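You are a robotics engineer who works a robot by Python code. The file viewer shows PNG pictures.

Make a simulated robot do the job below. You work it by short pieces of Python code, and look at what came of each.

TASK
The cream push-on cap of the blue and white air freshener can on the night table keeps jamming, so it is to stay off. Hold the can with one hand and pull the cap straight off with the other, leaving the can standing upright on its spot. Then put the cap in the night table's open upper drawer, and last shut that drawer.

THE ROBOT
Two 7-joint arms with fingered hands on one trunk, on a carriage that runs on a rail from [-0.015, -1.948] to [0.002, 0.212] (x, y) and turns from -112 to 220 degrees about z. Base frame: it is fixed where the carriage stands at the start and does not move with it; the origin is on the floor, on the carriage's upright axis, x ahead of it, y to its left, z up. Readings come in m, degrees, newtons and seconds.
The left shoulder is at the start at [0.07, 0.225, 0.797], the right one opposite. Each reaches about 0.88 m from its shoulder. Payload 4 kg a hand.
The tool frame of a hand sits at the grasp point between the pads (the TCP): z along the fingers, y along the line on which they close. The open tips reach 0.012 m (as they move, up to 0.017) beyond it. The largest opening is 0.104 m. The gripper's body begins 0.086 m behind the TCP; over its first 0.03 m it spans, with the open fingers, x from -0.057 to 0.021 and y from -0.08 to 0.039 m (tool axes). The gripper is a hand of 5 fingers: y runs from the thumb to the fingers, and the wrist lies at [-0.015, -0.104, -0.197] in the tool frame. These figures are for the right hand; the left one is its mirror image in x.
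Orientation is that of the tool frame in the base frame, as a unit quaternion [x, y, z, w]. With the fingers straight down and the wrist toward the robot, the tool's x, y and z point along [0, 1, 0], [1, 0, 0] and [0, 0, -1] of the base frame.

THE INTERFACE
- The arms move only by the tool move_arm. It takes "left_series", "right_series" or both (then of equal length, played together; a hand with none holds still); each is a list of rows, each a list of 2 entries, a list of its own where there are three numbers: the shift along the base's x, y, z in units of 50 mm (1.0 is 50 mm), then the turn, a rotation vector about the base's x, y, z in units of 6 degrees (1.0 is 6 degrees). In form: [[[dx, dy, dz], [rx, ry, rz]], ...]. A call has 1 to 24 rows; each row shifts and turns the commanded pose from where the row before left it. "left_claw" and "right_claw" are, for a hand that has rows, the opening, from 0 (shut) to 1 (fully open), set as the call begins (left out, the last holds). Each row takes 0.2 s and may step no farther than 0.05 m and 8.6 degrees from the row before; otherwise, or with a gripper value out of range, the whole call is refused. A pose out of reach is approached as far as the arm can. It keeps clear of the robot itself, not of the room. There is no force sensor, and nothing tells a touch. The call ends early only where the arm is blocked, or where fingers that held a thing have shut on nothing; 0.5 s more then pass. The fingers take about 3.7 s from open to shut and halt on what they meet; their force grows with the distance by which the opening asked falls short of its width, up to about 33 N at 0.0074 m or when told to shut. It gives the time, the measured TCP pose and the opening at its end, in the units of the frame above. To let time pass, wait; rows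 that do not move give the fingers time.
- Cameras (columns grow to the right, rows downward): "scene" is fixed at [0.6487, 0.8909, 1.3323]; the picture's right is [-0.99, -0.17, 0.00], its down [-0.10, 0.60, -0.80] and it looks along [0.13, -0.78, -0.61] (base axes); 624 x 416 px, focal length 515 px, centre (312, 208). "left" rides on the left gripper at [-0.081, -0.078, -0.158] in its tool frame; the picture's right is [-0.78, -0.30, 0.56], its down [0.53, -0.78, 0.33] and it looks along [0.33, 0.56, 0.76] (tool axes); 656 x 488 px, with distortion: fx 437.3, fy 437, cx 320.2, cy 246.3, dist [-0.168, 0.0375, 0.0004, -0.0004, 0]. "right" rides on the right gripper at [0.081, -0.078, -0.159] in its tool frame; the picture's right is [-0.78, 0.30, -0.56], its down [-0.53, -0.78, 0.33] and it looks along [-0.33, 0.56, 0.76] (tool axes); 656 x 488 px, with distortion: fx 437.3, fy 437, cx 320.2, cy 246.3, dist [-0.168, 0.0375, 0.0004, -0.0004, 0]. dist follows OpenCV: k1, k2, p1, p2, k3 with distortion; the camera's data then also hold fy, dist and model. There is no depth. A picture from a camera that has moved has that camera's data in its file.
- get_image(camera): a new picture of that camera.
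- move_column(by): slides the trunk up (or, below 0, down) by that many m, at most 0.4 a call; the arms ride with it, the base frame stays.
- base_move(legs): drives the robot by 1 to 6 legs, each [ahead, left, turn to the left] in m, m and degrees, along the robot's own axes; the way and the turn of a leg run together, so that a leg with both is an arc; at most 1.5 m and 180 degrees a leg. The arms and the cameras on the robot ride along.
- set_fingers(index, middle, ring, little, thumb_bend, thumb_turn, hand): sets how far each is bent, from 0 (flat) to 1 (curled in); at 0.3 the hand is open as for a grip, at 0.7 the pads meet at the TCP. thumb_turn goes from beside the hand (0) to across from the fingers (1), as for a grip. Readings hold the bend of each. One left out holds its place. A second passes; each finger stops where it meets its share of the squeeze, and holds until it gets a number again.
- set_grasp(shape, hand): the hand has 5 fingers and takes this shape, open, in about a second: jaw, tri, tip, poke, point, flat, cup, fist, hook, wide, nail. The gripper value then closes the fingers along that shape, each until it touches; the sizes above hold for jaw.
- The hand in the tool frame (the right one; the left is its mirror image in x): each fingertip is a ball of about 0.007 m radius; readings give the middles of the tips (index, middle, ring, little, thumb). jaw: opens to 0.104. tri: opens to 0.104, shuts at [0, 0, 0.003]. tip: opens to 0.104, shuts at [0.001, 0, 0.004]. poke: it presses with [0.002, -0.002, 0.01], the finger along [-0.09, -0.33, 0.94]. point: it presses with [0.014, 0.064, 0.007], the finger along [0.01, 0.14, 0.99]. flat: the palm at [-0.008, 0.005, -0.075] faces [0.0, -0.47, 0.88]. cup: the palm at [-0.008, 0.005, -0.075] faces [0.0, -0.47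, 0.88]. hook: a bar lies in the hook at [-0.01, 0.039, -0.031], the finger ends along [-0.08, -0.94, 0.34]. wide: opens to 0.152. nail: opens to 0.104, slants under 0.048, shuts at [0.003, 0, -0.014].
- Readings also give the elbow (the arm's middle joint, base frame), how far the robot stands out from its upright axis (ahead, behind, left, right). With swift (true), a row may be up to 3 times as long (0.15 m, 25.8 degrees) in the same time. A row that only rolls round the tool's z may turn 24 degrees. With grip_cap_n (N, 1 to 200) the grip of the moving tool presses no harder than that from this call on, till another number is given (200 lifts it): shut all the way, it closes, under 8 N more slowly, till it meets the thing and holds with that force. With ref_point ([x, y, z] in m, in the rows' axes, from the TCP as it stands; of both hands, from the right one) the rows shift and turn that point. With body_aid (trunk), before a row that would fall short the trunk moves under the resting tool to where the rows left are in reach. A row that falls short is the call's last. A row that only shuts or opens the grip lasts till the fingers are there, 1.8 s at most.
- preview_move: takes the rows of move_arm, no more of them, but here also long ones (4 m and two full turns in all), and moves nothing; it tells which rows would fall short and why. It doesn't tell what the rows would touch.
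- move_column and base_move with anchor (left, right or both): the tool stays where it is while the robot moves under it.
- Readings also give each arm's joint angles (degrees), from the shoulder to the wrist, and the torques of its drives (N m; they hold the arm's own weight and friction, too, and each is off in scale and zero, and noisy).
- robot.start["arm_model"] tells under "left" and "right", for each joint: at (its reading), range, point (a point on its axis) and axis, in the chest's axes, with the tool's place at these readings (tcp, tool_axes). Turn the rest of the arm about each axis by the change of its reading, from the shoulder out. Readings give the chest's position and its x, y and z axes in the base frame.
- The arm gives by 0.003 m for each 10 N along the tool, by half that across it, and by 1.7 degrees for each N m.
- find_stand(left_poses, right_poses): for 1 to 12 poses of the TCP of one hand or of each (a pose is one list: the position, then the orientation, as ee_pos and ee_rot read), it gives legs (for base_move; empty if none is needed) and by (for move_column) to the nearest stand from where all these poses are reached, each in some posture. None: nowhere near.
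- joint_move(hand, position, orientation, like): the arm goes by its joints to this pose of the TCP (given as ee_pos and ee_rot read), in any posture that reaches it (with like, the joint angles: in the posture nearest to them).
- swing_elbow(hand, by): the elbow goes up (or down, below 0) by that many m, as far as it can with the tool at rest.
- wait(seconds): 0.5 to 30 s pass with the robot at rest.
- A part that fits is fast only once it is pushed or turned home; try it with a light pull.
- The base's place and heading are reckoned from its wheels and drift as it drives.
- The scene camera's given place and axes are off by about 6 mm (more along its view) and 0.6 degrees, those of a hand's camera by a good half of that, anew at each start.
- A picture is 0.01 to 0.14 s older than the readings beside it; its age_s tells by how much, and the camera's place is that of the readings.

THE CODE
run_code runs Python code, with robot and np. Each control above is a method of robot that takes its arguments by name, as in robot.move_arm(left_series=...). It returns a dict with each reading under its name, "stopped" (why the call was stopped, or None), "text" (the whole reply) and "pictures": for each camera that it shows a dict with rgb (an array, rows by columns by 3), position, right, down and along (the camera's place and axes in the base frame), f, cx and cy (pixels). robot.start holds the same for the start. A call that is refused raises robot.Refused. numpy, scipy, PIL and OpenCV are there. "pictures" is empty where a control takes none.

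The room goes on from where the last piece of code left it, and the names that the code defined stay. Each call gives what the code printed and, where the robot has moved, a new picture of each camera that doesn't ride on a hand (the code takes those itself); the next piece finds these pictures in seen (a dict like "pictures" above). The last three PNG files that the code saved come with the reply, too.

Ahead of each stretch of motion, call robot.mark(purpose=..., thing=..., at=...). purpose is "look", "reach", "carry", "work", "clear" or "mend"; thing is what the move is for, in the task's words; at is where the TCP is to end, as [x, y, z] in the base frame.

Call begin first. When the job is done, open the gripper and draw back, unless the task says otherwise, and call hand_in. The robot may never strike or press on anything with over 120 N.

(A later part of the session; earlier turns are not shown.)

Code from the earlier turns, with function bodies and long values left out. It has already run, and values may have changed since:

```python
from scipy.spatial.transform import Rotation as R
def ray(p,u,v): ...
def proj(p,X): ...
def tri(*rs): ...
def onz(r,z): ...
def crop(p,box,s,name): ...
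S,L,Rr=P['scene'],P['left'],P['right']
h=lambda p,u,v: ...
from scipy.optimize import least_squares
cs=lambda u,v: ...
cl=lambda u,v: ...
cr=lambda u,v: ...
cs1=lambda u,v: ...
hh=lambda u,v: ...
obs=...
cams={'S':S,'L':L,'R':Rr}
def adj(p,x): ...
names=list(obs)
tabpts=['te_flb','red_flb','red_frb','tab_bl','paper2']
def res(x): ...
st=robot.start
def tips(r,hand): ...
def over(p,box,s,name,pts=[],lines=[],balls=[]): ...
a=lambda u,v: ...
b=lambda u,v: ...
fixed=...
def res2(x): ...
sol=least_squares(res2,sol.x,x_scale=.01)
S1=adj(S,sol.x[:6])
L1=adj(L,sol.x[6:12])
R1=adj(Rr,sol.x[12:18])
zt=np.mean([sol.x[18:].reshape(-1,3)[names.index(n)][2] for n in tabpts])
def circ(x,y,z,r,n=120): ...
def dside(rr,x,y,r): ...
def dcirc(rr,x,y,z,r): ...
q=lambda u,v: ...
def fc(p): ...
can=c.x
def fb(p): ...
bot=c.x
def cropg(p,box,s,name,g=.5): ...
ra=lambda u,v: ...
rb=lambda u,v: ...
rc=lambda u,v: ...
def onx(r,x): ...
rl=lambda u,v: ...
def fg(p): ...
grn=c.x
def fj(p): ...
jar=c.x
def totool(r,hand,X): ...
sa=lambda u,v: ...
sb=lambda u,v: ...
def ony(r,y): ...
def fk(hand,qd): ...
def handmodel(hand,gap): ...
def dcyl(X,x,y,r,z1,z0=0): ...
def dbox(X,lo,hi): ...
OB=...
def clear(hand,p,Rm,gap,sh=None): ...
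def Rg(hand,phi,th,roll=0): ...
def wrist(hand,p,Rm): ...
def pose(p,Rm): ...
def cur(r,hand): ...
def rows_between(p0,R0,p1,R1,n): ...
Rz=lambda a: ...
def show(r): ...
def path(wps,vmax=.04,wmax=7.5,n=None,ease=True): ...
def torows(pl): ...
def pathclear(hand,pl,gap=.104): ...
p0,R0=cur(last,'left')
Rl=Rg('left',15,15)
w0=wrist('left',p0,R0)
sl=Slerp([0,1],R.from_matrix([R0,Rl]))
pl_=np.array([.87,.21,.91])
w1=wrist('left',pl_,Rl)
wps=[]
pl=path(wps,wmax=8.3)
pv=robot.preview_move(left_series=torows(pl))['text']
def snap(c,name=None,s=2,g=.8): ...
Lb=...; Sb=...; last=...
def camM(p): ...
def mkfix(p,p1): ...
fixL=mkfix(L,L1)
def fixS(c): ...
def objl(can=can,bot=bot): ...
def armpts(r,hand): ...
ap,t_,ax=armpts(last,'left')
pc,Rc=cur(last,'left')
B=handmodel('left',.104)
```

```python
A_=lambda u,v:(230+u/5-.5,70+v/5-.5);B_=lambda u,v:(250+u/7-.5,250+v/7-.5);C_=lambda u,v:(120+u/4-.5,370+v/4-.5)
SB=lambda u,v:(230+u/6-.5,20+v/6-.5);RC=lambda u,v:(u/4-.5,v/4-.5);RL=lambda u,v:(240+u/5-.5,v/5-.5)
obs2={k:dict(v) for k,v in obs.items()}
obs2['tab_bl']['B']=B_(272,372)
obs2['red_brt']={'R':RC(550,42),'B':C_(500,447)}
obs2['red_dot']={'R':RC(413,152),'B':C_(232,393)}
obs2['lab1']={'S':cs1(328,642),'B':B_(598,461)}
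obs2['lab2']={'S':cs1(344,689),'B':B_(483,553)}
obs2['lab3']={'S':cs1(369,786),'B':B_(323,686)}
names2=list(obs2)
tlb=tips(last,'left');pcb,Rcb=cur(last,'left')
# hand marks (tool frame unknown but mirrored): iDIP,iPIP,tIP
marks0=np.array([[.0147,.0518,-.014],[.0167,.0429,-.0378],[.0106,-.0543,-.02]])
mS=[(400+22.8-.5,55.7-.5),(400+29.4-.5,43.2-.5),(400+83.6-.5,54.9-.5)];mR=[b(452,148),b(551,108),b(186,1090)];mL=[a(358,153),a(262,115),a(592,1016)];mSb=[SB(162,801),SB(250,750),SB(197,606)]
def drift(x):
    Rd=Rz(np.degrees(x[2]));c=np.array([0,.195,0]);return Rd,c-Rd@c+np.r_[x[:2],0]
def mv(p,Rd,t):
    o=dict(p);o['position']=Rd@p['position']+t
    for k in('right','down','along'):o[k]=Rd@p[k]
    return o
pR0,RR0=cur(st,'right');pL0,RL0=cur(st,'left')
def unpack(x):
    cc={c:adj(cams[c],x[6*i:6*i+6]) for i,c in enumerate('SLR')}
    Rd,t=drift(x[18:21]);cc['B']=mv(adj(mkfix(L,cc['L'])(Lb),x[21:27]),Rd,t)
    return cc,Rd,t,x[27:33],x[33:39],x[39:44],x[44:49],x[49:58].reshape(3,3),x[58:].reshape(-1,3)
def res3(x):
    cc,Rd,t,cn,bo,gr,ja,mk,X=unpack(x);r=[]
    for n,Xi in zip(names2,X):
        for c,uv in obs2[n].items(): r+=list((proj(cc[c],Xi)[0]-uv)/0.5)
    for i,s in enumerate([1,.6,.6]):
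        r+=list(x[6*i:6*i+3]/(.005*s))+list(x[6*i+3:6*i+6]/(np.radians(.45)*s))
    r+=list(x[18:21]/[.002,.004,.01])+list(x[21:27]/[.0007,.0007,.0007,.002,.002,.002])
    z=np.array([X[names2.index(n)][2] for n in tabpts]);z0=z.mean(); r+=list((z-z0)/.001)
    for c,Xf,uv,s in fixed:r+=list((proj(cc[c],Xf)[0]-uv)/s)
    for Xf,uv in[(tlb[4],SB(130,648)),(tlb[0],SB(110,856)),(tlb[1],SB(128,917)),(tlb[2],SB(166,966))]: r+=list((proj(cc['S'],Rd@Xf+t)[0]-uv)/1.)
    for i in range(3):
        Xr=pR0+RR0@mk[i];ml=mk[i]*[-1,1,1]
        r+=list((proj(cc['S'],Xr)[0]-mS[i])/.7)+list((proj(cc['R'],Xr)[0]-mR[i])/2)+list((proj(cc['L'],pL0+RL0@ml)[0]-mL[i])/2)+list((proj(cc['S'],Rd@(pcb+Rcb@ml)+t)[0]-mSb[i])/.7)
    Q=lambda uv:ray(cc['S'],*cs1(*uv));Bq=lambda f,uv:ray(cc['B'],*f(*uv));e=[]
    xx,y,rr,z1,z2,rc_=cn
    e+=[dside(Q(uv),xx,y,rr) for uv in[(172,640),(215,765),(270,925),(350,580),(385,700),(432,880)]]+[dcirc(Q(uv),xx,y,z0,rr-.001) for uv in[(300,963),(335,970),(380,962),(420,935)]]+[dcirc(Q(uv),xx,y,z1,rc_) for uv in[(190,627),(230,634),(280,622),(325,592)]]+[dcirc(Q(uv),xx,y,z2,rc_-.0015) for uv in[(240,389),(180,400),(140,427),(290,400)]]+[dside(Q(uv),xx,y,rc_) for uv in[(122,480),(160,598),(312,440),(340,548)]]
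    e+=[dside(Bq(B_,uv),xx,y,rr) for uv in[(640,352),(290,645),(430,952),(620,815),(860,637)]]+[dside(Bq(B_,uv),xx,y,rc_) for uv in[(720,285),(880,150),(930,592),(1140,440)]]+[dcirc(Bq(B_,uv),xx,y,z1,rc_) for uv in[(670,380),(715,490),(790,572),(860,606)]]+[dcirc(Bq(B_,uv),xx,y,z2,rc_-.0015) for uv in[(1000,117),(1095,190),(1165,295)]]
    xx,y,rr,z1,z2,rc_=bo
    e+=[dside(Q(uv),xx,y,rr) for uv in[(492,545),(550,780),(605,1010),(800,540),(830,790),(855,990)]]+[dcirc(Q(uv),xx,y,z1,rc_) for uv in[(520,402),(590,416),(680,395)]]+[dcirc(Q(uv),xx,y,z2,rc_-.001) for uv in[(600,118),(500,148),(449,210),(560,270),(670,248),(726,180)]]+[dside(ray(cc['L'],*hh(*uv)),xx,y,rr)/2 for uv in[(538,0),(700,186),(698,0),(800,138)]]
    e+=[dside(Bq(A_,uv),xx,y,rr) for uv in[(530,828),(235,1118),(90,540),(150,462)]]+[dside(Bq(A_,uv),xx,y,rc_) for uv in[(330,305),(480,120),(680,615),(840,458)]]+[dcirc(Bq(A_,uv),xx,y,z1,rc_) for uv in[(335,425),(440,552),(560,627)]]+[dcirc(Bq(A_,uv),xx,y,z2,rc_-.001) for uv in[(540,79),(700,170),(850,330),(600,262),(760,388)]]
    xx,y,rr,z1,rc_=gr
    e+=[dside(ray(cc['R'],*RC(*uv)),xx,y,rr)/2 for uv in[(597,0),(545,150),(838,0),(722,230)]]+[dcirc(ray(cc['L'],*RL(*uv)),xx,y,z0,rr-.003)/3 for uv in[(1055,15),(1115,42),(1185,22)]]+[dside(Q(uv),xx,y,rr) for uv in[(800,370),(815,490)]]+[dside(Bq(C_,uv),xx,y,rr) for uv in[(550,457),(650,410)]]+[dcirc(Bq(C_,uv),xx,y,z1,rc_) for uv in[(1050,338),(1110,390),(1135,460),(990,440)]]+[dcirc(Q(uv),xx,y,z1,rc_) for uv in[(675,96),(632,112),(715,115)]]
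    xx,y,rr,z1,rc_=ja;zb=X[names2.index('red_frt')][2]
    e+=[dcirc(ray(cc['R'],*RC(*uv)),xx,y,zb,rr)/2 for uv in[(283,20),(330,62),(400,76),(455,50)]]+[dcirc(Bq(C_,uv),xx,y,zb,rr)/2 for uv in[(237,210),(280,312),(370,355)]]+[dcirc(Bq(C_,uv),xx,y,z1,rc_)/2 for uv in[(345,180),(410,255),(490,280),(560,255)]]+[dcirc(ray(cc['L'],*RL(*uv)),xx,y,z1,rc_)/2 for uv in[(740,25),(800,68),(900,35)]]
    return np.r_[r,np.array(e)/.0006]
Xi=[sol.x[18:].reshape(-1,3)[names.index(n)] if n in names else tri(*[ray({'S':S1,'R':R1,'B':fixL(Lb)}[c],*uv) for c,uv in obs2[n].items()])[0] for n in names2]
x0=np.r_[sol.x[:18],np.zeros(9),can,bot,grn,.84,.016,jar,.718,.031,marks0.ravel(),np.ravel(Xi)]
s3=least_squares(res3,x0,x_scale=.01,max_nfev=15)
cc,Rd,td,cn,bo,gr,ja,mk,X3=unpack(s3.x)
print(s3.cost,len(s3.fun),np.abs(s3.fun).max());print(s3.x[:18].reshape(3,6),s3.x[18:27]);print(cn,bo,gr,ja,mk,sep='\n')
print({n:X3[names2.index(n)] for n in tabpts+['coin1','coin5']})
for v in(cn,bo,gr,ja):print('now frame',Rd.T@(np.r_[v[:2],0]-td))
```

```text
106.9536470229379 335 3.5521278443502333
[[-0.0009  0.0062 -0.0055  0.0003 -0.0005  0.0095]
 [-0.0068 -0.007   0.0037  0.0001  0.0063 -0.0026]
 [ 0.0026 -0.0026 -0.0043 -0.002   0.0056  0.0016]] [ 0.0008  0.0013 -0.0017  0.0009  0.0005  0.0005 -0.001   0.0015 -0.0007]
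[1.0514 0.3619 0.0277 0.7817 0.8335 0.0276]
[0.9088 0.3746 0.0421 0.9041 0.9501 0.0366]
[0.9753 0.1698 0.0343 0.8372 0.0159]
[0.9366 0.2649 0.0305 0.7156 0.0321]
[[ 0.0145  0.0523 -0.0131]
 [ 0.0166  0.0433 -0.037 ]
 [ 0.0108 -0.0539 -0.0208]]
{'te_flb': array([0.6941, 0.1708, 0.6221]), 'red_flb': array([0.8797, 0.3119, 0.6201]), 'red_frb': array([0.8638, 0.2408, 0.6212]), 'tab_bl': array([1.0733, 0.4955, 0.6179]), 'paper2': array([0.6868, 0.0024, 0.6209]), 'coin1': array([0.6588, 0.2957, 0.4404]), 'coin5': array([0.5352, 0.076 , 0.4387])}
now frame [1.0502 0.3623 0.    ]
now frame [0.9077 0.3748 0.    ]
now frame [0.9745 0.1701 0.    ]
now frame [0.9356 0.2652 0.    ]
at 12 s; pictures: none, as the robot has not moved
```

```python
Rdi,tdi=Rd.T,-Rd.T@td
nowf=lambda v:np.r_[(Rdi@np.r_[v[:2],0]+tdi)[:2],v[2:]]
can,bot,grn,jar=nowf(cn),nowf(bo),nowf(gr),nowf(ja);zt=.620;WALL=1.090
S1=mv(cc['S'],Rdi,tdi);fixL=mkfix(L,cc['L']);fixR=mkfix(Rr,cc['R']);L1=mv(cc['L'],Rdi,tdi);R1=mv(cc['R'],Rdi,tdi)
def handmodel(hand,gap):
    if np.isscalar(gap):d=dt=(.104-gap)/2
    else:d,dt=.052-gap[0],.052+gap[1]   # pad places: fingers y, thumb y
    B=[]
    def chain(ps,rs,tag):
        for i in range(len(ps)-1):
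            for t in np.linspace(0,1,4): B.append((*(np.array(ps[i])*(1-t)+np.array(ps[i+1])*t),rs[i]*(1-t)+rs[i+1]*t,tag))
    fr=[.012,.0105,.009,.0075]
    chain([(.008,.026,-.083),(.008,.043-.35*d,-.038),(.007,.052-.7*d,-.013),(.006,.059-d,.004)],fr,0)
    chain([(-.011,.03,-.085),(-.011,.063-.35*d,-.043),(-.011,.065-.7*d,-.013),(-.011,.059-d,.005)],fr,0)
    chain([(-.03,.028,-.083),(-.03,.056-.35*d,-.047),(-.029,.061-.7*d,-.018),(-.028,.06-d,.001)],fr,0)
    chain([(-.047,.018,-.083),(-.047,.04-.35*d,-.054),(-.045,.05-.7*d,-.033),(-.043,.057-d,-.017)],fr,0)
    chain([(0,-.031,-.092),(0,-.043+.4*dt,-.049),(0,-.054+.75*dt,-.019),(0,-.06+dt,.004)],[.017,.014,.0105,.008],1)
    for x,y,z,x2 in((.008,.023,-.087,-.001),(-.011,.026,-.088,-.012),(-.03,.024,-.087,-.02),(-.045,.016,-.086,-.029)): chain([(x,y,z),(x*.8+x2*.2,-.015,-.106),(x2,-.045,-.122)],[.0135,.016,.019],2)
    chain([(-.015,-.058,-.136),(-.015,-.08,-.165)],[.034,.034],3)
    chain([(-.04,-.104,-.197),(.01,-.104,-.197),(-.015,-.104,-.197)],[.034,.034,.036],3)
    B.append((.088,-.082,-.168,.025,4))
    B=np.array(B)
    if hand=='left':B[:,0]*=-1
    return B
OB['steel']=lambda X:np.minimum(dcyl(X,bot[0],bot[1],.0422,.895),dcyl(X,bot[0],bot[1],.037,.951))
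OB['green']=lambda X:np.minimum(dcyl(X,grn[0],grn[1],.035,.785),np.minimum(dcyl(X,grn[0],grn[1],.027,.81),dcyl(X,grn[0],grn[1],.018,.84)))
def clear(hand,p,Rm,gap,sh=None):
    B=handmodel(hand,gap);X=B[:,:3]@Rm.T+p;rad=B[:,3];tag=B[:,4]
    if sh is not None:
        w=X[-2];F=np.array([w+(sh-w)*t for t in np.linspace(0,.5,10)]);X=np.r_[X,F];rad=np.r_[rad,np.full(10,.038)];tag=np.r_[tag,np.full(10,5)]
    o={}
    for n,f in OB.items():
        d=f(X)-rad;o[n]=(round(float(d.min()),4),int(tag[d.argmin()]))
    return o
SH=ap[1]
for yc in(.02,.025,.03):
 for th in(12,17):
  for phi in(9,12,15):
    Rm=Rg('left',phi,th);p=np.array([can[0],can[1],.76])-Rm@[0,yc,0.002];w=wrist('left',p,Rm)
    c=clear('left',p,Rm,(yc+.0277+.007,yc-.0277-.01),np.r_[SH[:2],w[2]-.06])
    print(yc,th,phi,round(np.linalg.norm(w[:2]-SH[:2]),3),{k:v for k,v in c.items() if v[0]<.035})
```

```text
0.02 12 9 0.636 {'steel': (-0.0008, 2), 'jar': (0.0093, 2), 'green': (0.0304, 3), 'wall': (0.0227, 1), 'bunny': (0.0089, 3)}
0.02 12 12 0.644 {'steel': (0.002, 2), 'jar': (0.0071, 2), 'green': (0.0203, 3), 'wall': (0.0203, 1), 'bunny': (0.0042, 3)}
0.02 12 15 0.653 {'steel': (0.0053, 2), 'jar': (0.006, 2), 'green': (0.0101, 3), 'wall': (0.018, 1), 'bunny': (0.0017, 3)}
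0.02 17 9 0.639 {'steel': (-0.0013, 2), 'jar': (0.0181, 2), 'green': (0.0296, 3), 'wall': (0.0227, 1), 'bunny': (0.0235, 3)}
0.02 17 12 0.647 {'steel': (0.0016, 2), 'jar': (0.0166, 2), 'green': (0.0197, 3), 'wall': (0.0204, 1), 'bunny': (0.0201, 3)}
0.02 17 15 0.656 {'steel': (0.0049, 2), 'jar': (0.0158, 2), 'green': (0.0099, 3), 'wall': (0.0181, 1), 'bunny': (0.0184, 3)}
0.025 12 9 0.637 {'steel': (0.0022, 2), 'jar': (0.0072, 2), 'green': (0.0265, 3), 'wall': (0.0227, 1), 'bunny': (0.0058, 3)}
0.025 12 12 0.645 {'steel': (0.0054, 2), 'jar': (0.0059, 2), 'green': (0.0163, 3), 'wall': (0.0203, 1), 'bunny': (0.002, 3)}
0.025 12 15 0.655 {'steel': (0.0091, 2), 'jar': (0.0056, 2), 'green': (0.006, 3), 'wall': (0.018, 1), 'bunny': (0.0003, 3)}
0.025 17 9 0.64 {'steel': (0.0017, 2), 'jar': (0.0166, 2), 'green': (0.0257, 3), 'wall': (0.0227, 1), 'bunny': (0.0212, 3)}
0.025 17 12 0.648 {'steel': (0.005, 2), 'jar': (0.0158, 2), 'green': (0.0157, 3), 'wall': (0.0204, 1), 'bunny': (0.0186, 3)}
0.025 17 15 0.658 {'steel': (0.0087, 2), 'jar': (0.0156, 2), 'green': (0.0058, 3), 'wall': (0.0181, 1), 'bunny': (0.0175, 3)}
0.03 12 9 0.638 {'steel': (0.0054, 2), 'jar': (0.0059, 2), 'green': (0.0226, 3), 'wall': (0.0227, 1), 'bunny': (0.0032, 3)}
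0.03 12 12 0.647 {'steel': (0.009, 2), 'jar': (0.0056, 2), 'green': (0.0124, 3), 'wall': (0.0203, 1), 'bunny': (0.0003, 3)}
0.03 12 15 0.656 {'steel': (0.013, 2), 'jar': (0.0056, 2), 'green': (0.002, 3), 'wall': (0.018, 1), 'bunny': (-0.0006, 3)}
0.03 17 9 0.641 {'steel': (0.0049, 2), 'jar': (0.0158, 2), 'green': (0.0218, 3), 'wall': (0.0227, 1), 'bunny': (0.0194, 3)}
0.03 17 12 0.65 {'steel': (0.0087, 2), 'jar': (0.0155, 2), 'green': (0.0119, 3), 'wall': (0.0204, 1), 'bunny': (0.0174, 3)}
0.03 17 15 0.659 {'steel': (0.0127, 2), 'jar': (0.0145, 2), 'green': (0.0018, 3), 'wall': (0.0181, 1), 'bunny': (0.0168, 3)}
at 12 s; pictures: none, as the robot has not moved
```

```python
for yc in(0,.005,.01,.015):
 for zc in(-.01,-.02,-.03,-.04):
  best=[]
  for th in(8,12,16):
   for phi in np.arange(-12,12,1.):
    Rm=Rg('left',phi,th);p=np.array([can[0],can[1],.762])-Rm@[0,yc,zc];w=wrist('left',p,Rm)
    D=np.linalg.norm(w[:2]-SH[:2])
    if D>.6505:continue
    c=clear('left',p,Rm,.104,np.r_[SH[:2],w[2]-.06])
    B=handmodel('left',.104);X=B[:,:3]@Rm.T+p;d=dcyl(X,can[0],can[1],can[2],can[4])-B[:,3]
    best.append((min(v[0] for v in c.values()),th,float(phi),round(float(D),3),{k:v for k,v in c.items() if v[0]<.03},[round(float(d[B[:,4]==k].min()),4) for k in(0,1,2)]))
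  best.sort(key=lambda a_:-a_[0]);print(yc,zc,best[0])
```

```text
0 -0.01 (0.0019, 8, 11.0, 0.648, {'steel': (0.0019, 2), 'jar': (0.0086, 2), 'wall': (0.0067, 1), 'bunny': (0.0155, 3)}, [0.0118, 0.0143, 0.0374])
0 -0.02 (0.0039, 8, 4.0, 0.643, {'steel': (0.0046, 2), 'jar': (0.0061, 3), 'wall': (0.0039, 1)}, [0.0079, 0.0098, 0.028])
0 -0.03 (-0.0021, 16, 0.0, 0.649, {'steel': (0.0032, 3), 'jar': (0.0217, 3), 'wall': (-0.0021, 0)}, [0.0036, 0.005, 0.0162])
0 -0.04 (-0.0162, 8, -4.0, 0.65, {'steel': (-0.0002, 3), 'jar': (-0.0016, 3), 'wall': (-0.0162, 0)}, [0.0004, 0.0022, 0.0097])
0.005 -0.01 (0.0045, 8, 11.0, 0.649, {'steel': (0.0045, 2), 'jar': (0.007, 2), 'green': (0.0273, 5), 'wall': (0.0057, 1), 'bunny': (0.0113, 3)}, [0.0072, 0.0186, 0.0361])
0.005 -0.02 (0.0052, 8, 2.0, 0.639, {'steel': (0.0052, 2), 'jar': (0.0086, 3), 'wall': (0.0057, 1)}, [0.0033, 0.0142, 0.0265])
0.005 -0.03 (-0.0021, 16, 0.0, 0.649, {'steel': (0.0077, 3), 'jar': (0.0221, 3), 'wall': (-0.0021, 0)}, [-0.0007, 0.0096, 0.0144])
0.005 -0.04 (-0.0157, 12, -4.0, 0.65, {'steel': (0.0039, 3), 'jar': (0.008, 3), 'wall': (-0.0157, 0)}, [-0.0045, 0.0069, 0.0066])
0.01 -0.01 (0.0059, 8, 10.0, 0.647, {'steel': (0.0065, 2), 'jar': (0.0063, 2), 'green': (0.0278, 5), 'wall': (0.0059, 1), 'bunny': (0.0092, 3)}, [0.0027, 0.023, 0.035])
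0.01 -0.02 (0.0068, 8, 1.0, 0.637, {'steel': (0.0069, 2), 'jar': (0.0093, 3), 'wall': (0.0068, 1)}, [-0.0012, 0.0186, 0.0253])
0.01 -0.03 (-0.0021, 16, 0.0, 0.648, {'steel': (0.0109, 2), 'jar': (0.0226, 3), 'wall': (-0.0021, 0)}, [-0.0049, 0.0143, 0.013])
0.01 -0.04 (-0.0147, 8, -3.0, 0.65, {'steel': (0.0101, 3), 'jar': (-0.002, 3), 'wall': (-0.0147, 0)}, [-0.009, 0.0115, 0.006])
0.015 -0.01 (0.0067, 12, 8.0, 0.644, {'steel': (0.0067, 2), 'jar': (0.0124, 2), 'wall': (0.0078, 1), 'bunny': (0.0163, 3)}, [-0.002, 0.0273, 0.0329])
0.015 -0.02 (0.0077, 8, 0.0, 0.635, {'steel': (0.0087, 2), 'jar': (0.0092, 2), 'wall': (0.0077, 0)}, [-0.0056, 0.023, 0.0245])
0.015 -0.03 (-0.0021, 16, 0.0, 0.648, {'steel': (0.0137, 2), 'jar': (0.0214, 2), 'wall': (-0.0021, 0)}, [-0.0097, 0.0191, 0.012])
0.015 -0.04 (-0.0143, 12, -3.0, 0.65, {'steel': (0.0144, 3), 'jar': (0.0083, 3), 'wall': (-0.0143, 0)}, [-0.0138, 0.0159, 0.0038])
at 12 s; pictures: none, as the robot has not moved
```

```python
for yc in(.012,.016,.02):
 for zc in(-.008,-.012,-.016):
  best=[]
  for th in(14,):
   for phi in np.arange(-4,14,1.):
    Rm=Rg('left',phi,th);p=np.array([can[0],can[1],.762])-Rm@[0,yc,zc];w=wrist('left',p,Rm)
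    D=np.linalg.norm(w[:2]-SH[:2]);g=(yc+.0277+.017,yc-.0277-.012)
    if D>.6505:continue
    c=clear('left',p,Rm,g,np.r_[SH[:2],w[2]-.06])
    B=handmodel('left',g);X=B[:,:3]@Rm.T+p;d=dcyl(X,can[0],can[1],can[2],can[4])-B[:,3]
    best.append((min(v[0] for v in c.values()),th,float(phi),round(float(D),3),{k:v for k,v in c.items() if v[0]<.03},[round(float(d[B[:,4]==k].min()),4) for k in(0,1,2)]))
  best.sort(key=lambda a_:-a_[0]);print(yc,zc,best[0])
```

```text
0.012 -0.008 (0.0046, 14, 11.0, 0.65, {'steel': (0.0046, 2), 'jar': (0.0153, 2), 'green': (0.0233, 5), 'wall': (0.0112, 1), 'bunny': (0.0178, 3)}, [0.0032, 0.0105, 0.0343])
0.012 -0.012 (0.0072, 14, 9.0, 0.649, {'steel': (0.0072, 2), 'jar': (0.0162, 2), 'green': (0.0272, 5), 'wall': (0.009, 1), 'bunny': (0.0212, 3)}, [0.0016, 0.01, 0.0305])
0.012 -0.016 (0.0075, 14, 6.0, 0.646, {'steel': (0.0084, 2), 'jar': (0.0175, 2), 'wall': (0.0075, 1), 'bunny': (0.0271, 3)}, [-0.0002, 0.0092, 0.0266])
0.016 -0.008 (0.0059, 14, 10.0, 0.649, {'steel': (0.0059, 2), 'jar': (0.0147, 2), 'green': (0.0244, 3), 'wall': (0.012, 1), 'bunny': (0.0168, 3)}, [0.0014, 0.0111, 0.0338])
0.016 -0.012 (0.0089, 14, 9.0, 0.65, {'steel': (0.0089, 2), 'jar': (0.0148, 2), 'green': (0.0248, 5), 'wall': (0.009, 1), 'bunny': (0.0186, 3)}, [-0.0004, 0.011, 0.03])
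0.016 -0.016 (0.0086, 14, 4.0, 0.642, {'steel': (0.0086, 2), 'jar': (0.0172, 2), 'wall': (0.0091, 1), 'bunny': (0.0283, 3)}, [-0.0024, 0.0106, 0.0261])
0.02 -0.008 (0.0079, 14, 10.0, 0.649, {'steel': (0.0079, 2), 'jar': (0.0136, 2), 'green': (0.021, 3), 'wall': (0.012, 1), 'bunny': (0.0146, 3)}, [-0.0005, 0.0118, 0.0336])
0.02 -0.012 (0.0097, 14, 8.0, 0.648, {'steel': (0.0101, 2), 'jar': (0.014, 2), 'green': (0.0253, 3), 'wall': (0.0097, 1), 'bunny': (0.0176, 3)}, [-0.0023, 0.0117, 0.0297])
0.02 -0.016 (0.0097, 14, 3.0, 0.64, {'steel': (0.0097, 2), 'jar': (0.0165, 2), 'wall': (0.0099, 1), 'bunny': (0.0274, 3)}, [-0.0046, 0.0116, 0.0258])
at 12 s; pictures: none, as the robot has not moved
```

```python
last=robot.set_fingers(hand='left',index=0.15,thumb_bend=0.5)
print(last['left_fingertips'],last['left_bend'],last['left_ee_pos'])
YC,ZC=.015,-.014
RG=Rg('left',5,14);PG=np.array([can[0],can[1],.762])-RG@[0,YC,ZC];print(PG,clear('left',PG,RG,(.052,-.026)))
p0,R0=cur(last,'left')
PH=PG+[-.003,-.010,.14]
wps=[(p0,R0),(np.array([.96,.243,.906]),Rg('left',15,15)),(np.array([1.03,.295,.903]),Rg('left',10,14)),(PH,RG)]
pl=path(wps,vmax=.025)
for p_,R_ in pl:print(p_,{k:v for k,v in clear('left',p_,R_,(.056,-.026)).items() if v[0]<.06},np.linalg.norm(wrist('left',p_,R_)-SH))
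print(robot.preview_move(left_series=torows(pl))['text'])
Lc=snap('left','a.png');Sc=snap('scene');crop(Sc,(230,20,420,200),6,'c.png')
```

```text
[[-0.0098, 0.0795, -0.0085], [0.0117, 0.0591, 0.0047], [0.0285, 0.0605, -0.0001], [0.0437, 0.0568, -0.0188], [-0.0039, -0.0341, 0.0028]] [0.15, 0.3, 0.3, 0.3, 0.58, 0.97] [0.8696, 0.2112, 0.9087]
[1.0651 0.3486 0.7586] {'steel': (0.0073, 2), 'jar': (0.0174, 2), 'green': (0.0379, 3), 'wall': (0.0101, 1), 'bunny': (0.0269, 3), 'table': (0.0935, 0), 'boxes': (0.0636, 2)}
[0.8696 0.2112 0.9087] {} 0.49390928205777324
[0.8812 0.2137 0.9084] {'steel': (0.0581, 0)} 0.5043305555563694
[0.9042 0.22   0.9078] {'steel': (0.0454, 0)} 0.5246487903847502
[0.9266 0.2281 0.9071] {'steel': (0.035, 0)} 0.5443427337207695
[0.9485 0.2375 0.9064] {'steel': (0.0254, 0)} 0.5635311374641278
[0.9697 0.2482 0.9057] {'steel': (0.0204, 0)} 0.5801445587960204
[0.9899 0.2609 0.905 ] {'steel': (0.0153, 0)} 0.5935494581070665
[1.0088 0.2754 0.9042] {'steel': (0.0128, 0)} 0.606266529967765
[1.0264 0.2914 0.9033] {'steel': (0.0139, 0), 'wall': (0.0457, 1)} 0.6182669810550496
[1.0423 0.309  0.9018] {'steel': (0.0127, 0), 'wall': (0.031, 1)} 0.6276643800950806
[1.0559 0.3284 0.8997] {'steel': (0.0077, 2), 'wall': (0.0186, 1)} 0.6358436131481683
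[1.0621 0.3386 0.8986] {'steel': (0.0086, 2), 'wall': (0.0131, 1)} 0.639788834171632
every row is in reach
left fingertips at the last pose, as now bent (base frame): [[1.05, 0.416, 0.909], [1.058, 0.397, 0.887], [1.05, 0.397, 0.872], [1.028, 0.392, 0.862], [1.069, 0.304, 0.902]]
at 13 s; pictures: scene, a.png, c.png
```

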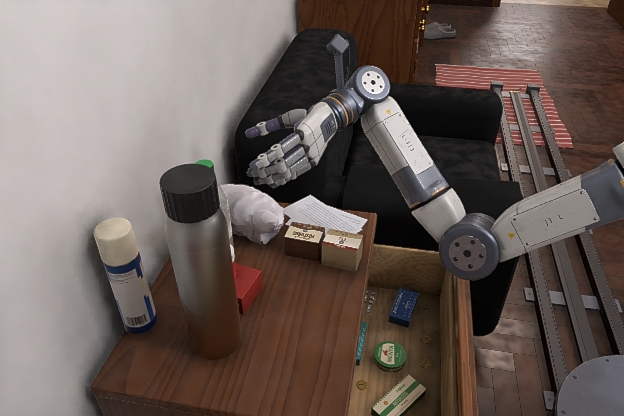

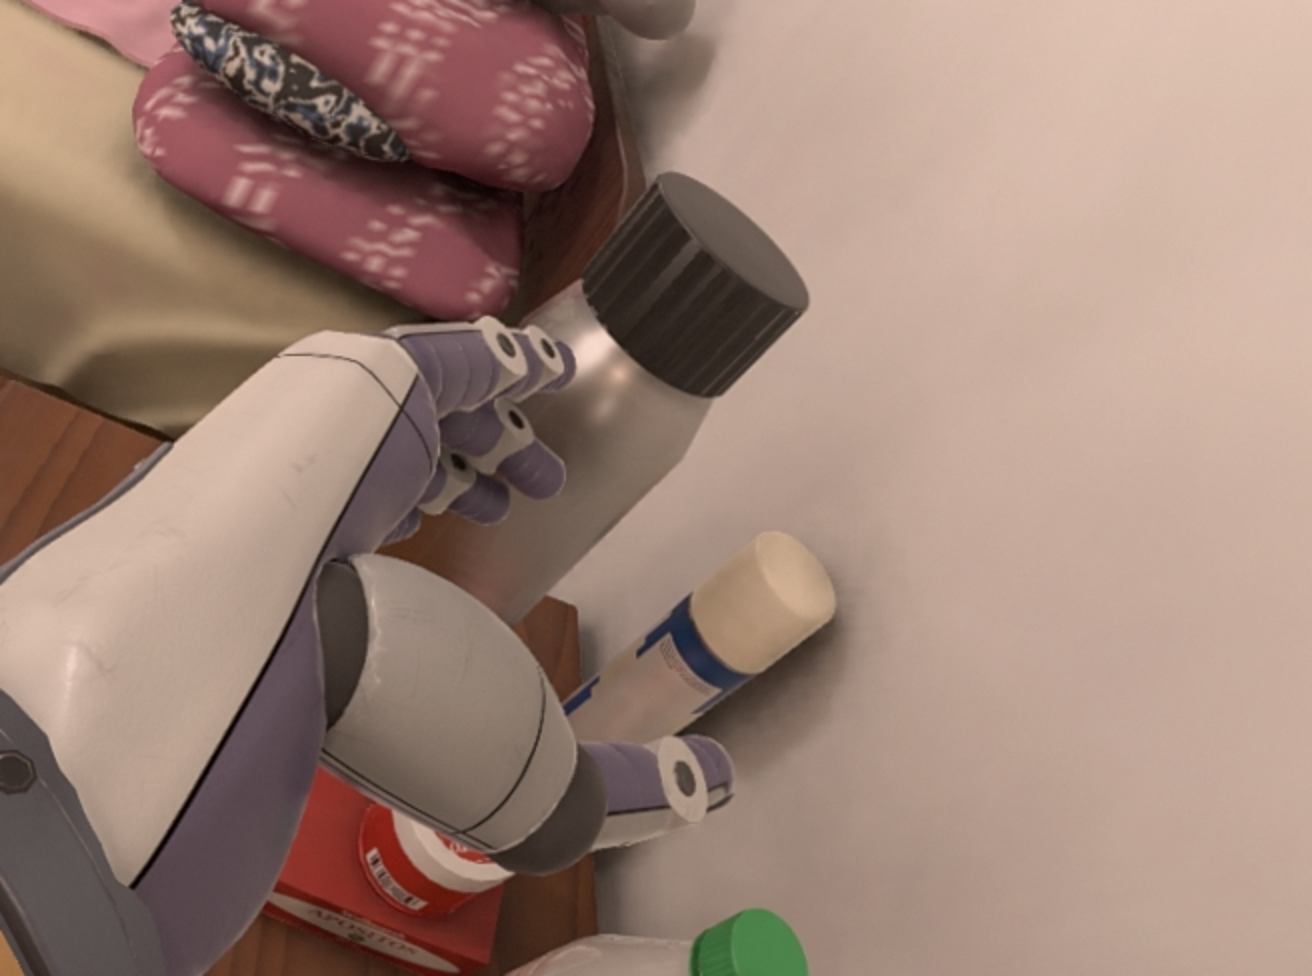

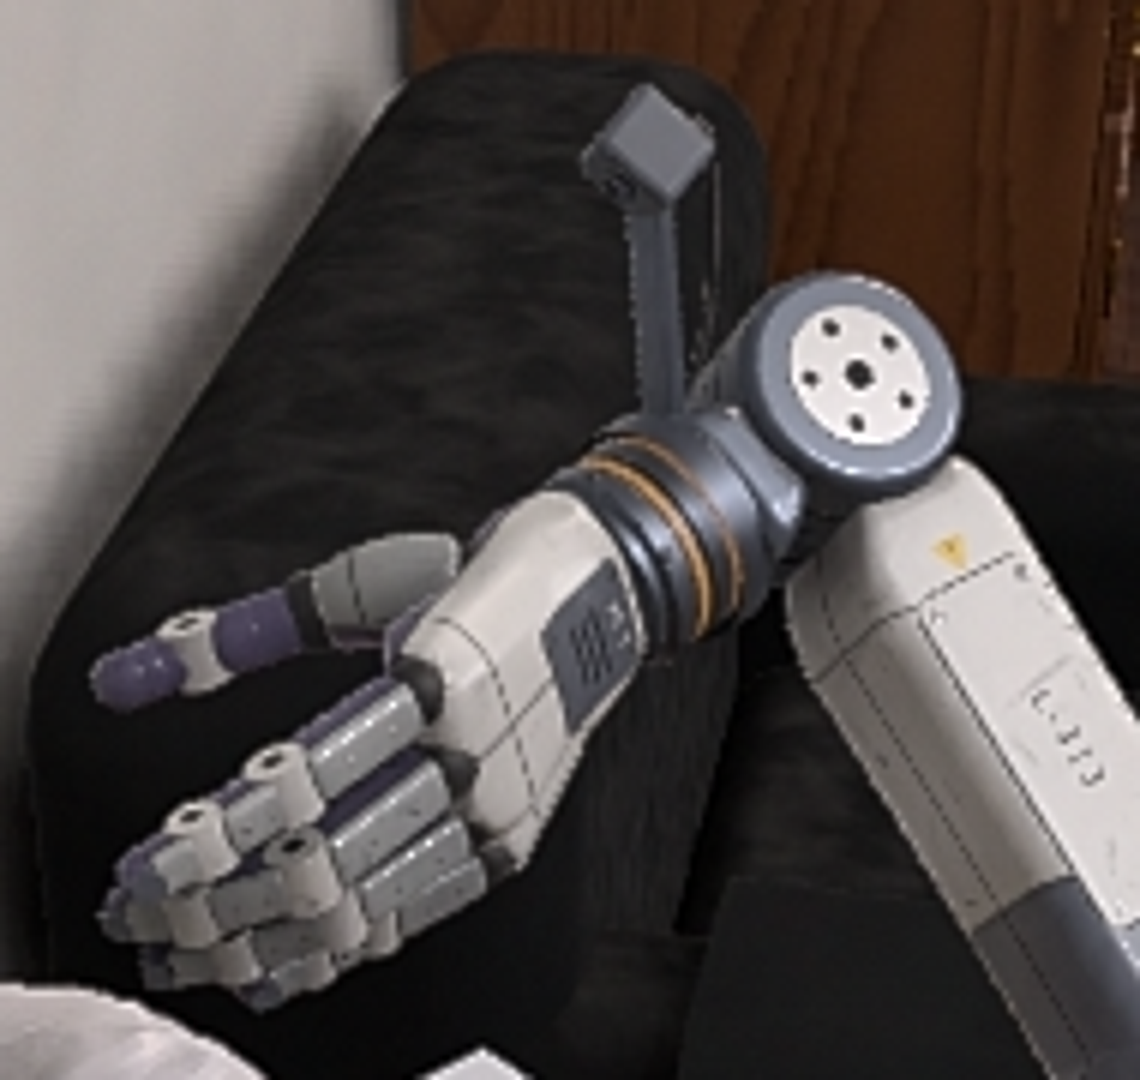

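```python
RG=Rg('left',6,14);YC,ZC=.017,-.014;PG=np.array([can[0],can[1],.762])-RG@[0,YC,ZC];print(PG,clear('left',PG,RG,(.052,-.026)),np.linalg.norm((wrist('left',PG,RG)-SH)[:2]))
PH=PG+[-.002,-.012,.14]
wps=[(p0,R0),(np.array([.96,.227,.906]),Rg('left',14,15)),(np.array([1.033,.275,.903]),Rg('left',10,14)),(PH,RG)]
pl=path(wps,vmax=.025)
for p_,R_ in pl:print(p_,{k:v for k,v in clear('left',p_,R_,(.056,-.026)).items() if v[0]<.06},round(np.linalg.norm(wrist('left',p_,R_)-SH),3),OB['steel']((p_+R_@[-.01,.0795,-.0085])[None])-.008)
pv=robot.preview_move(left_series=torows(pl))['text'];print(pv)
if pv.startswith('every') and min(v[0] for v in pathclear('left',pl,(.056,-.026)).values())>.01:
    last=robot.move_arm(left_series=torows(pl));show(last);print(last['left_fingertips'])
    Lc=snap('left','a.png');Sc=snap('scene');stc=last
    over(fixL(Lc),(0,0,656,488),2,'a.png',lines=objl(can,bot));crop(Sc,(50,100,290,340),5,'c.png')
```

```text
[1.0655 0.3468 0.7586] {'steel': (0.009, 2), 'jar': (0.0159, 2), 'green': (0.0331, 3), 'wall': (0.0091, 1), 'bunny': (0.0233, 3), 'table': (0.0935, 0), 'boxes': (0.0631, 2)} 0.6444278289515181
[0.8696 0.2112 0.9087] {} 0.494 [0.0636]
[0.882  0.2116 0.9084] {'steel': (0.0597, 0)} 0.505 [0.0568]
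[0.9067 0.2143 0.9077] {'steel': (0.0504, 0)} 0.527 [0.044]
[0.931  0.2192 0.907 ] {'steel': (0.0431, 0)} 0.549 [0.035]
[0.955  0.2256 0.9062] {'steel': (0.0377, 0), 'green': (0.0575, 1)} 0.57 [0.0319]
[0.9783 0.2341 0.9054] {'steel': (0.0359, 0), 'green': (0.0586, 1)} 0.587 [0.035]
[0.9999 0.2463 0.9047] {'steel': (0.0312, 0)} 0.603 [0.0419]
[1.0196 0.2614 0.9038] {'steel': (0.0294, 0), 'wall': (0.0522, 1)} 0.617 [0.0517]
[1.0366 0.2794 0.9027] {'steel': (0.0293, 0), 'wall': (0.0359, 1)} 0.628 [0.0638]
[1.0499 0.3003 0.9012] {'steel': (0.0241, 2), 'wall': (0.0235, 1)} 0.635 [0.077]
[1.0598 0.323  0.8995] {'steel': (0.0143, 2), 'wall': (0.0144, 1)} 0.641 [0.0908]
[1.0635 0.3348 0.8986] {'steel': (0.0116, 2), 'wall': (0.0111, 1)} 0.643 [0.0978]
every row is in reach
left fingertips at the last pose, as now bent (base frame): [[1.05, 0.412, 0.91], [1.059, 0.393, 0.887], [1.051, 0.393, 0.872], [1.029, 0.387, 0.862], [1.071, 0.3, 0.902]]
stopped None
time 15.2
left_ee_pos [1.0632, 0.3349, 0.899]
left_ee_rot [-0.043, 0.787, 0.03, 0.615]
left_finger_gap 0.099
left_joint angles [38.8, 66.4, 28.7, 33.1, -46.2, -54.7, 146.6]
left_elbow [0.5646, 0.2349, 0.8783]
right_ee_pos [0.1522, -0.3465, 1.1384]
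right_ee_rot [0.984, 0.181, 0.0, 0.0]
right_finger_gap 0.1037
right_joint angles [126.5, 17.6, -78.2, 72.3, -94.0, 100.9, -125.7]
right_elbow [-0.1692, -0.2267, 1.1671]
robot x, y, heading [0.0028, 0.1945, -69.3]
chest position [0.0033, 0.1953, 0.968]
[[-0.0098, 0.0795, -0.0085], [0.0117, 0.0591, 0.0047], [0.0285, 0.0605, -0.0001], [0.0437, 0.0568, -0.0188], [-0.0039, -0.0341, 0.0028]]
at 15 s; pictures: scene, a.png, c.png
```

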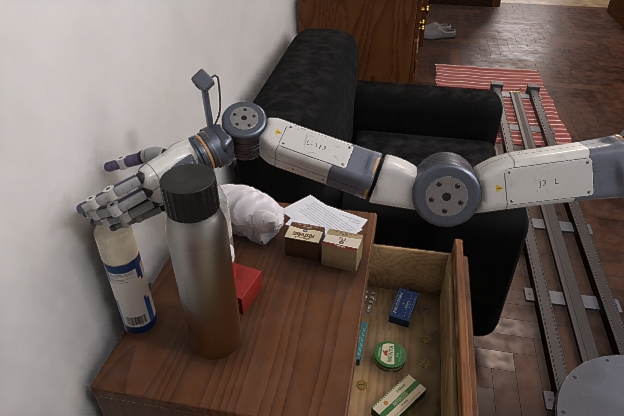

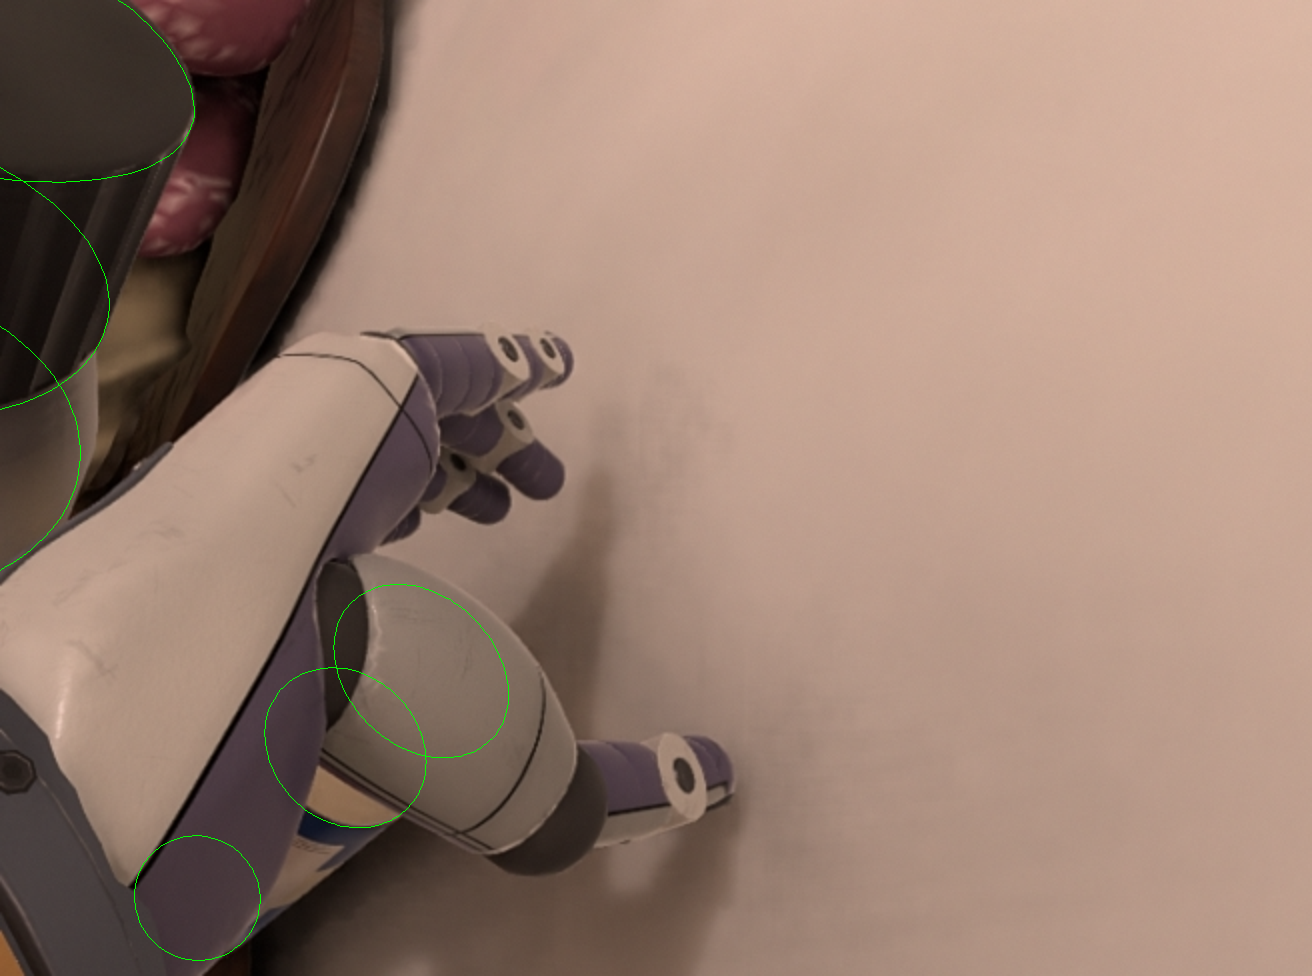

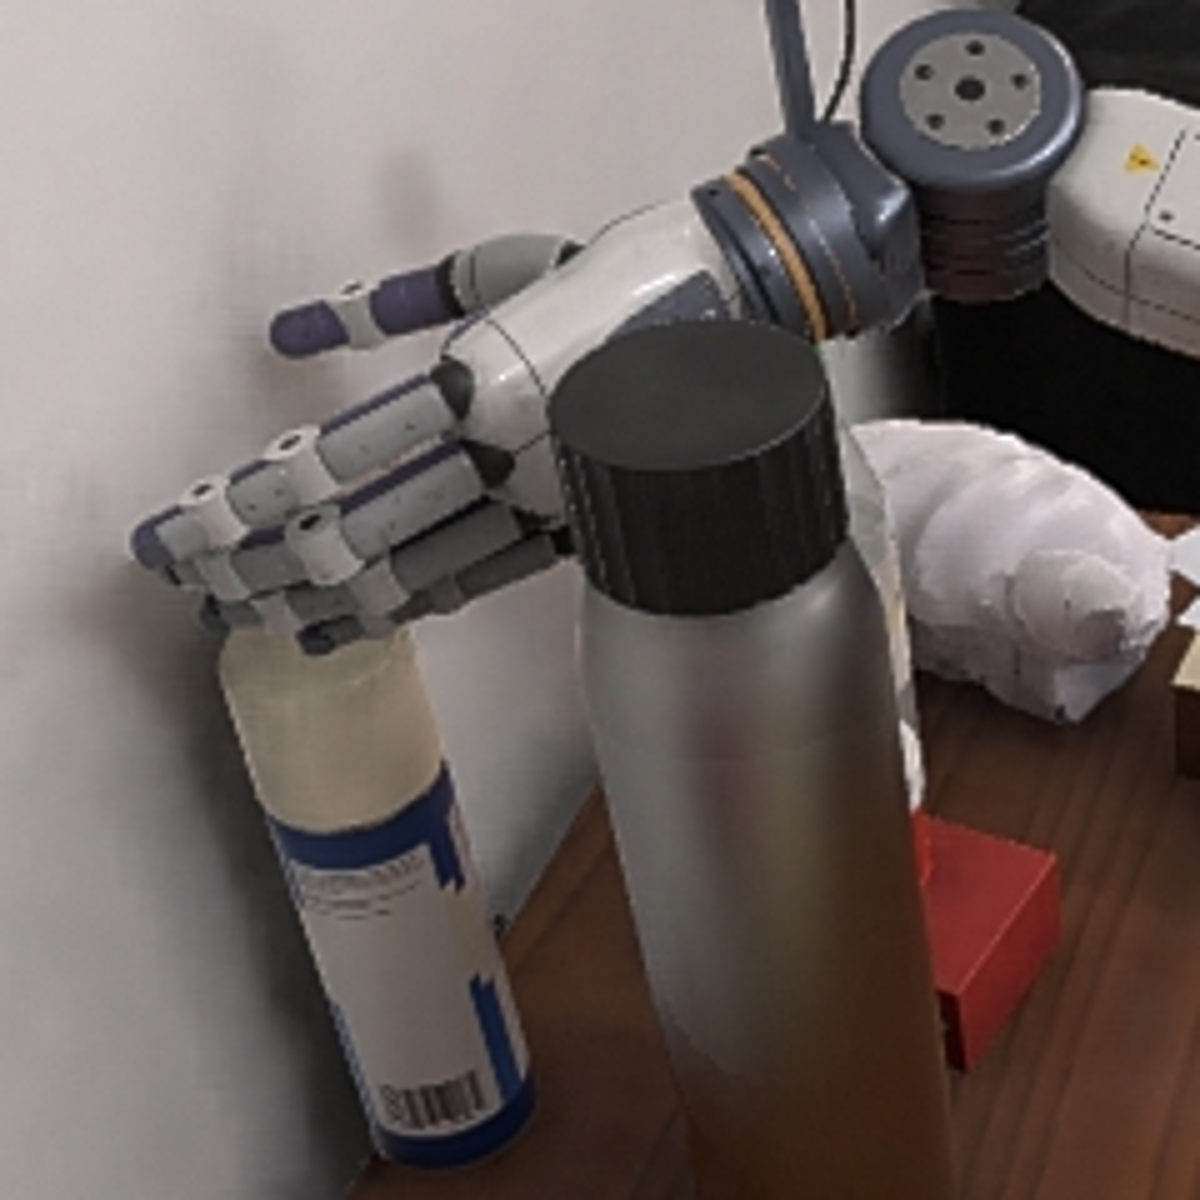

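```python
pl=path([(PH,RG),(PG+[0,0,.132],RG)],n=2)
last=robot.move_arm(left_series=torows(pl));pc,Rc=cur(last,'left');print(pc,PG,np.degrees(R.from_matrix(Rc@RG.T).as_rotvec()))
if np.linalg.norm((pc-PG)[:2])<.002 and last['stopped'] is None:
    last=robot.move_column(by=float(PG[2]-pc[2]))
show(last)
Ld=snap('left');Sd=snap('scene');std=last
over(fixL(Ld),(0,0,656,488),2,'a.png',lines=objl(can,bot));over(fixS(Sd),(50,120,290,360),5,'c.png',lines=objl(can,bot)[:6]+objl(can,bot)[-1:],pts=tips(last,'left'))
```

```text
[1.0651 0.3464 0.8913] [1.0655 0.3468 0.7586] [-0.2334 -0.0238  0.0715]
stopped None
time 18.1
left_ee_pos [1.0653, 0.3449, 0.7604]
left_ee_rot [-0.043, 0.787, 0.03, 0.615]
left_finger_gap 0.099
left_joint angles [37.7, 67.6, 27.7, 30.7, -45.0, -53.2, 148.5]
left_elbow [0.5663, 0.2393, 0.751]
right_ee_pos [0.1536, -0.3472, 1.0056]
right_ee_rot [0.984, 0.181, 0.0, 0.0]
right_finger_gap 0.1037
right_joint angles [126.5, 17.5, -78.2, 72.3, -94.1, 100.9, -125.7]
right_elbow [-0.1693, -0.2242, 1.0342]
robot x, y, heading [0.0028, 0.1945, -69.3]
chest position [0.002, 0.1962, 0.8356]
at 18 s; pictures: scene, a.png, c.png
```

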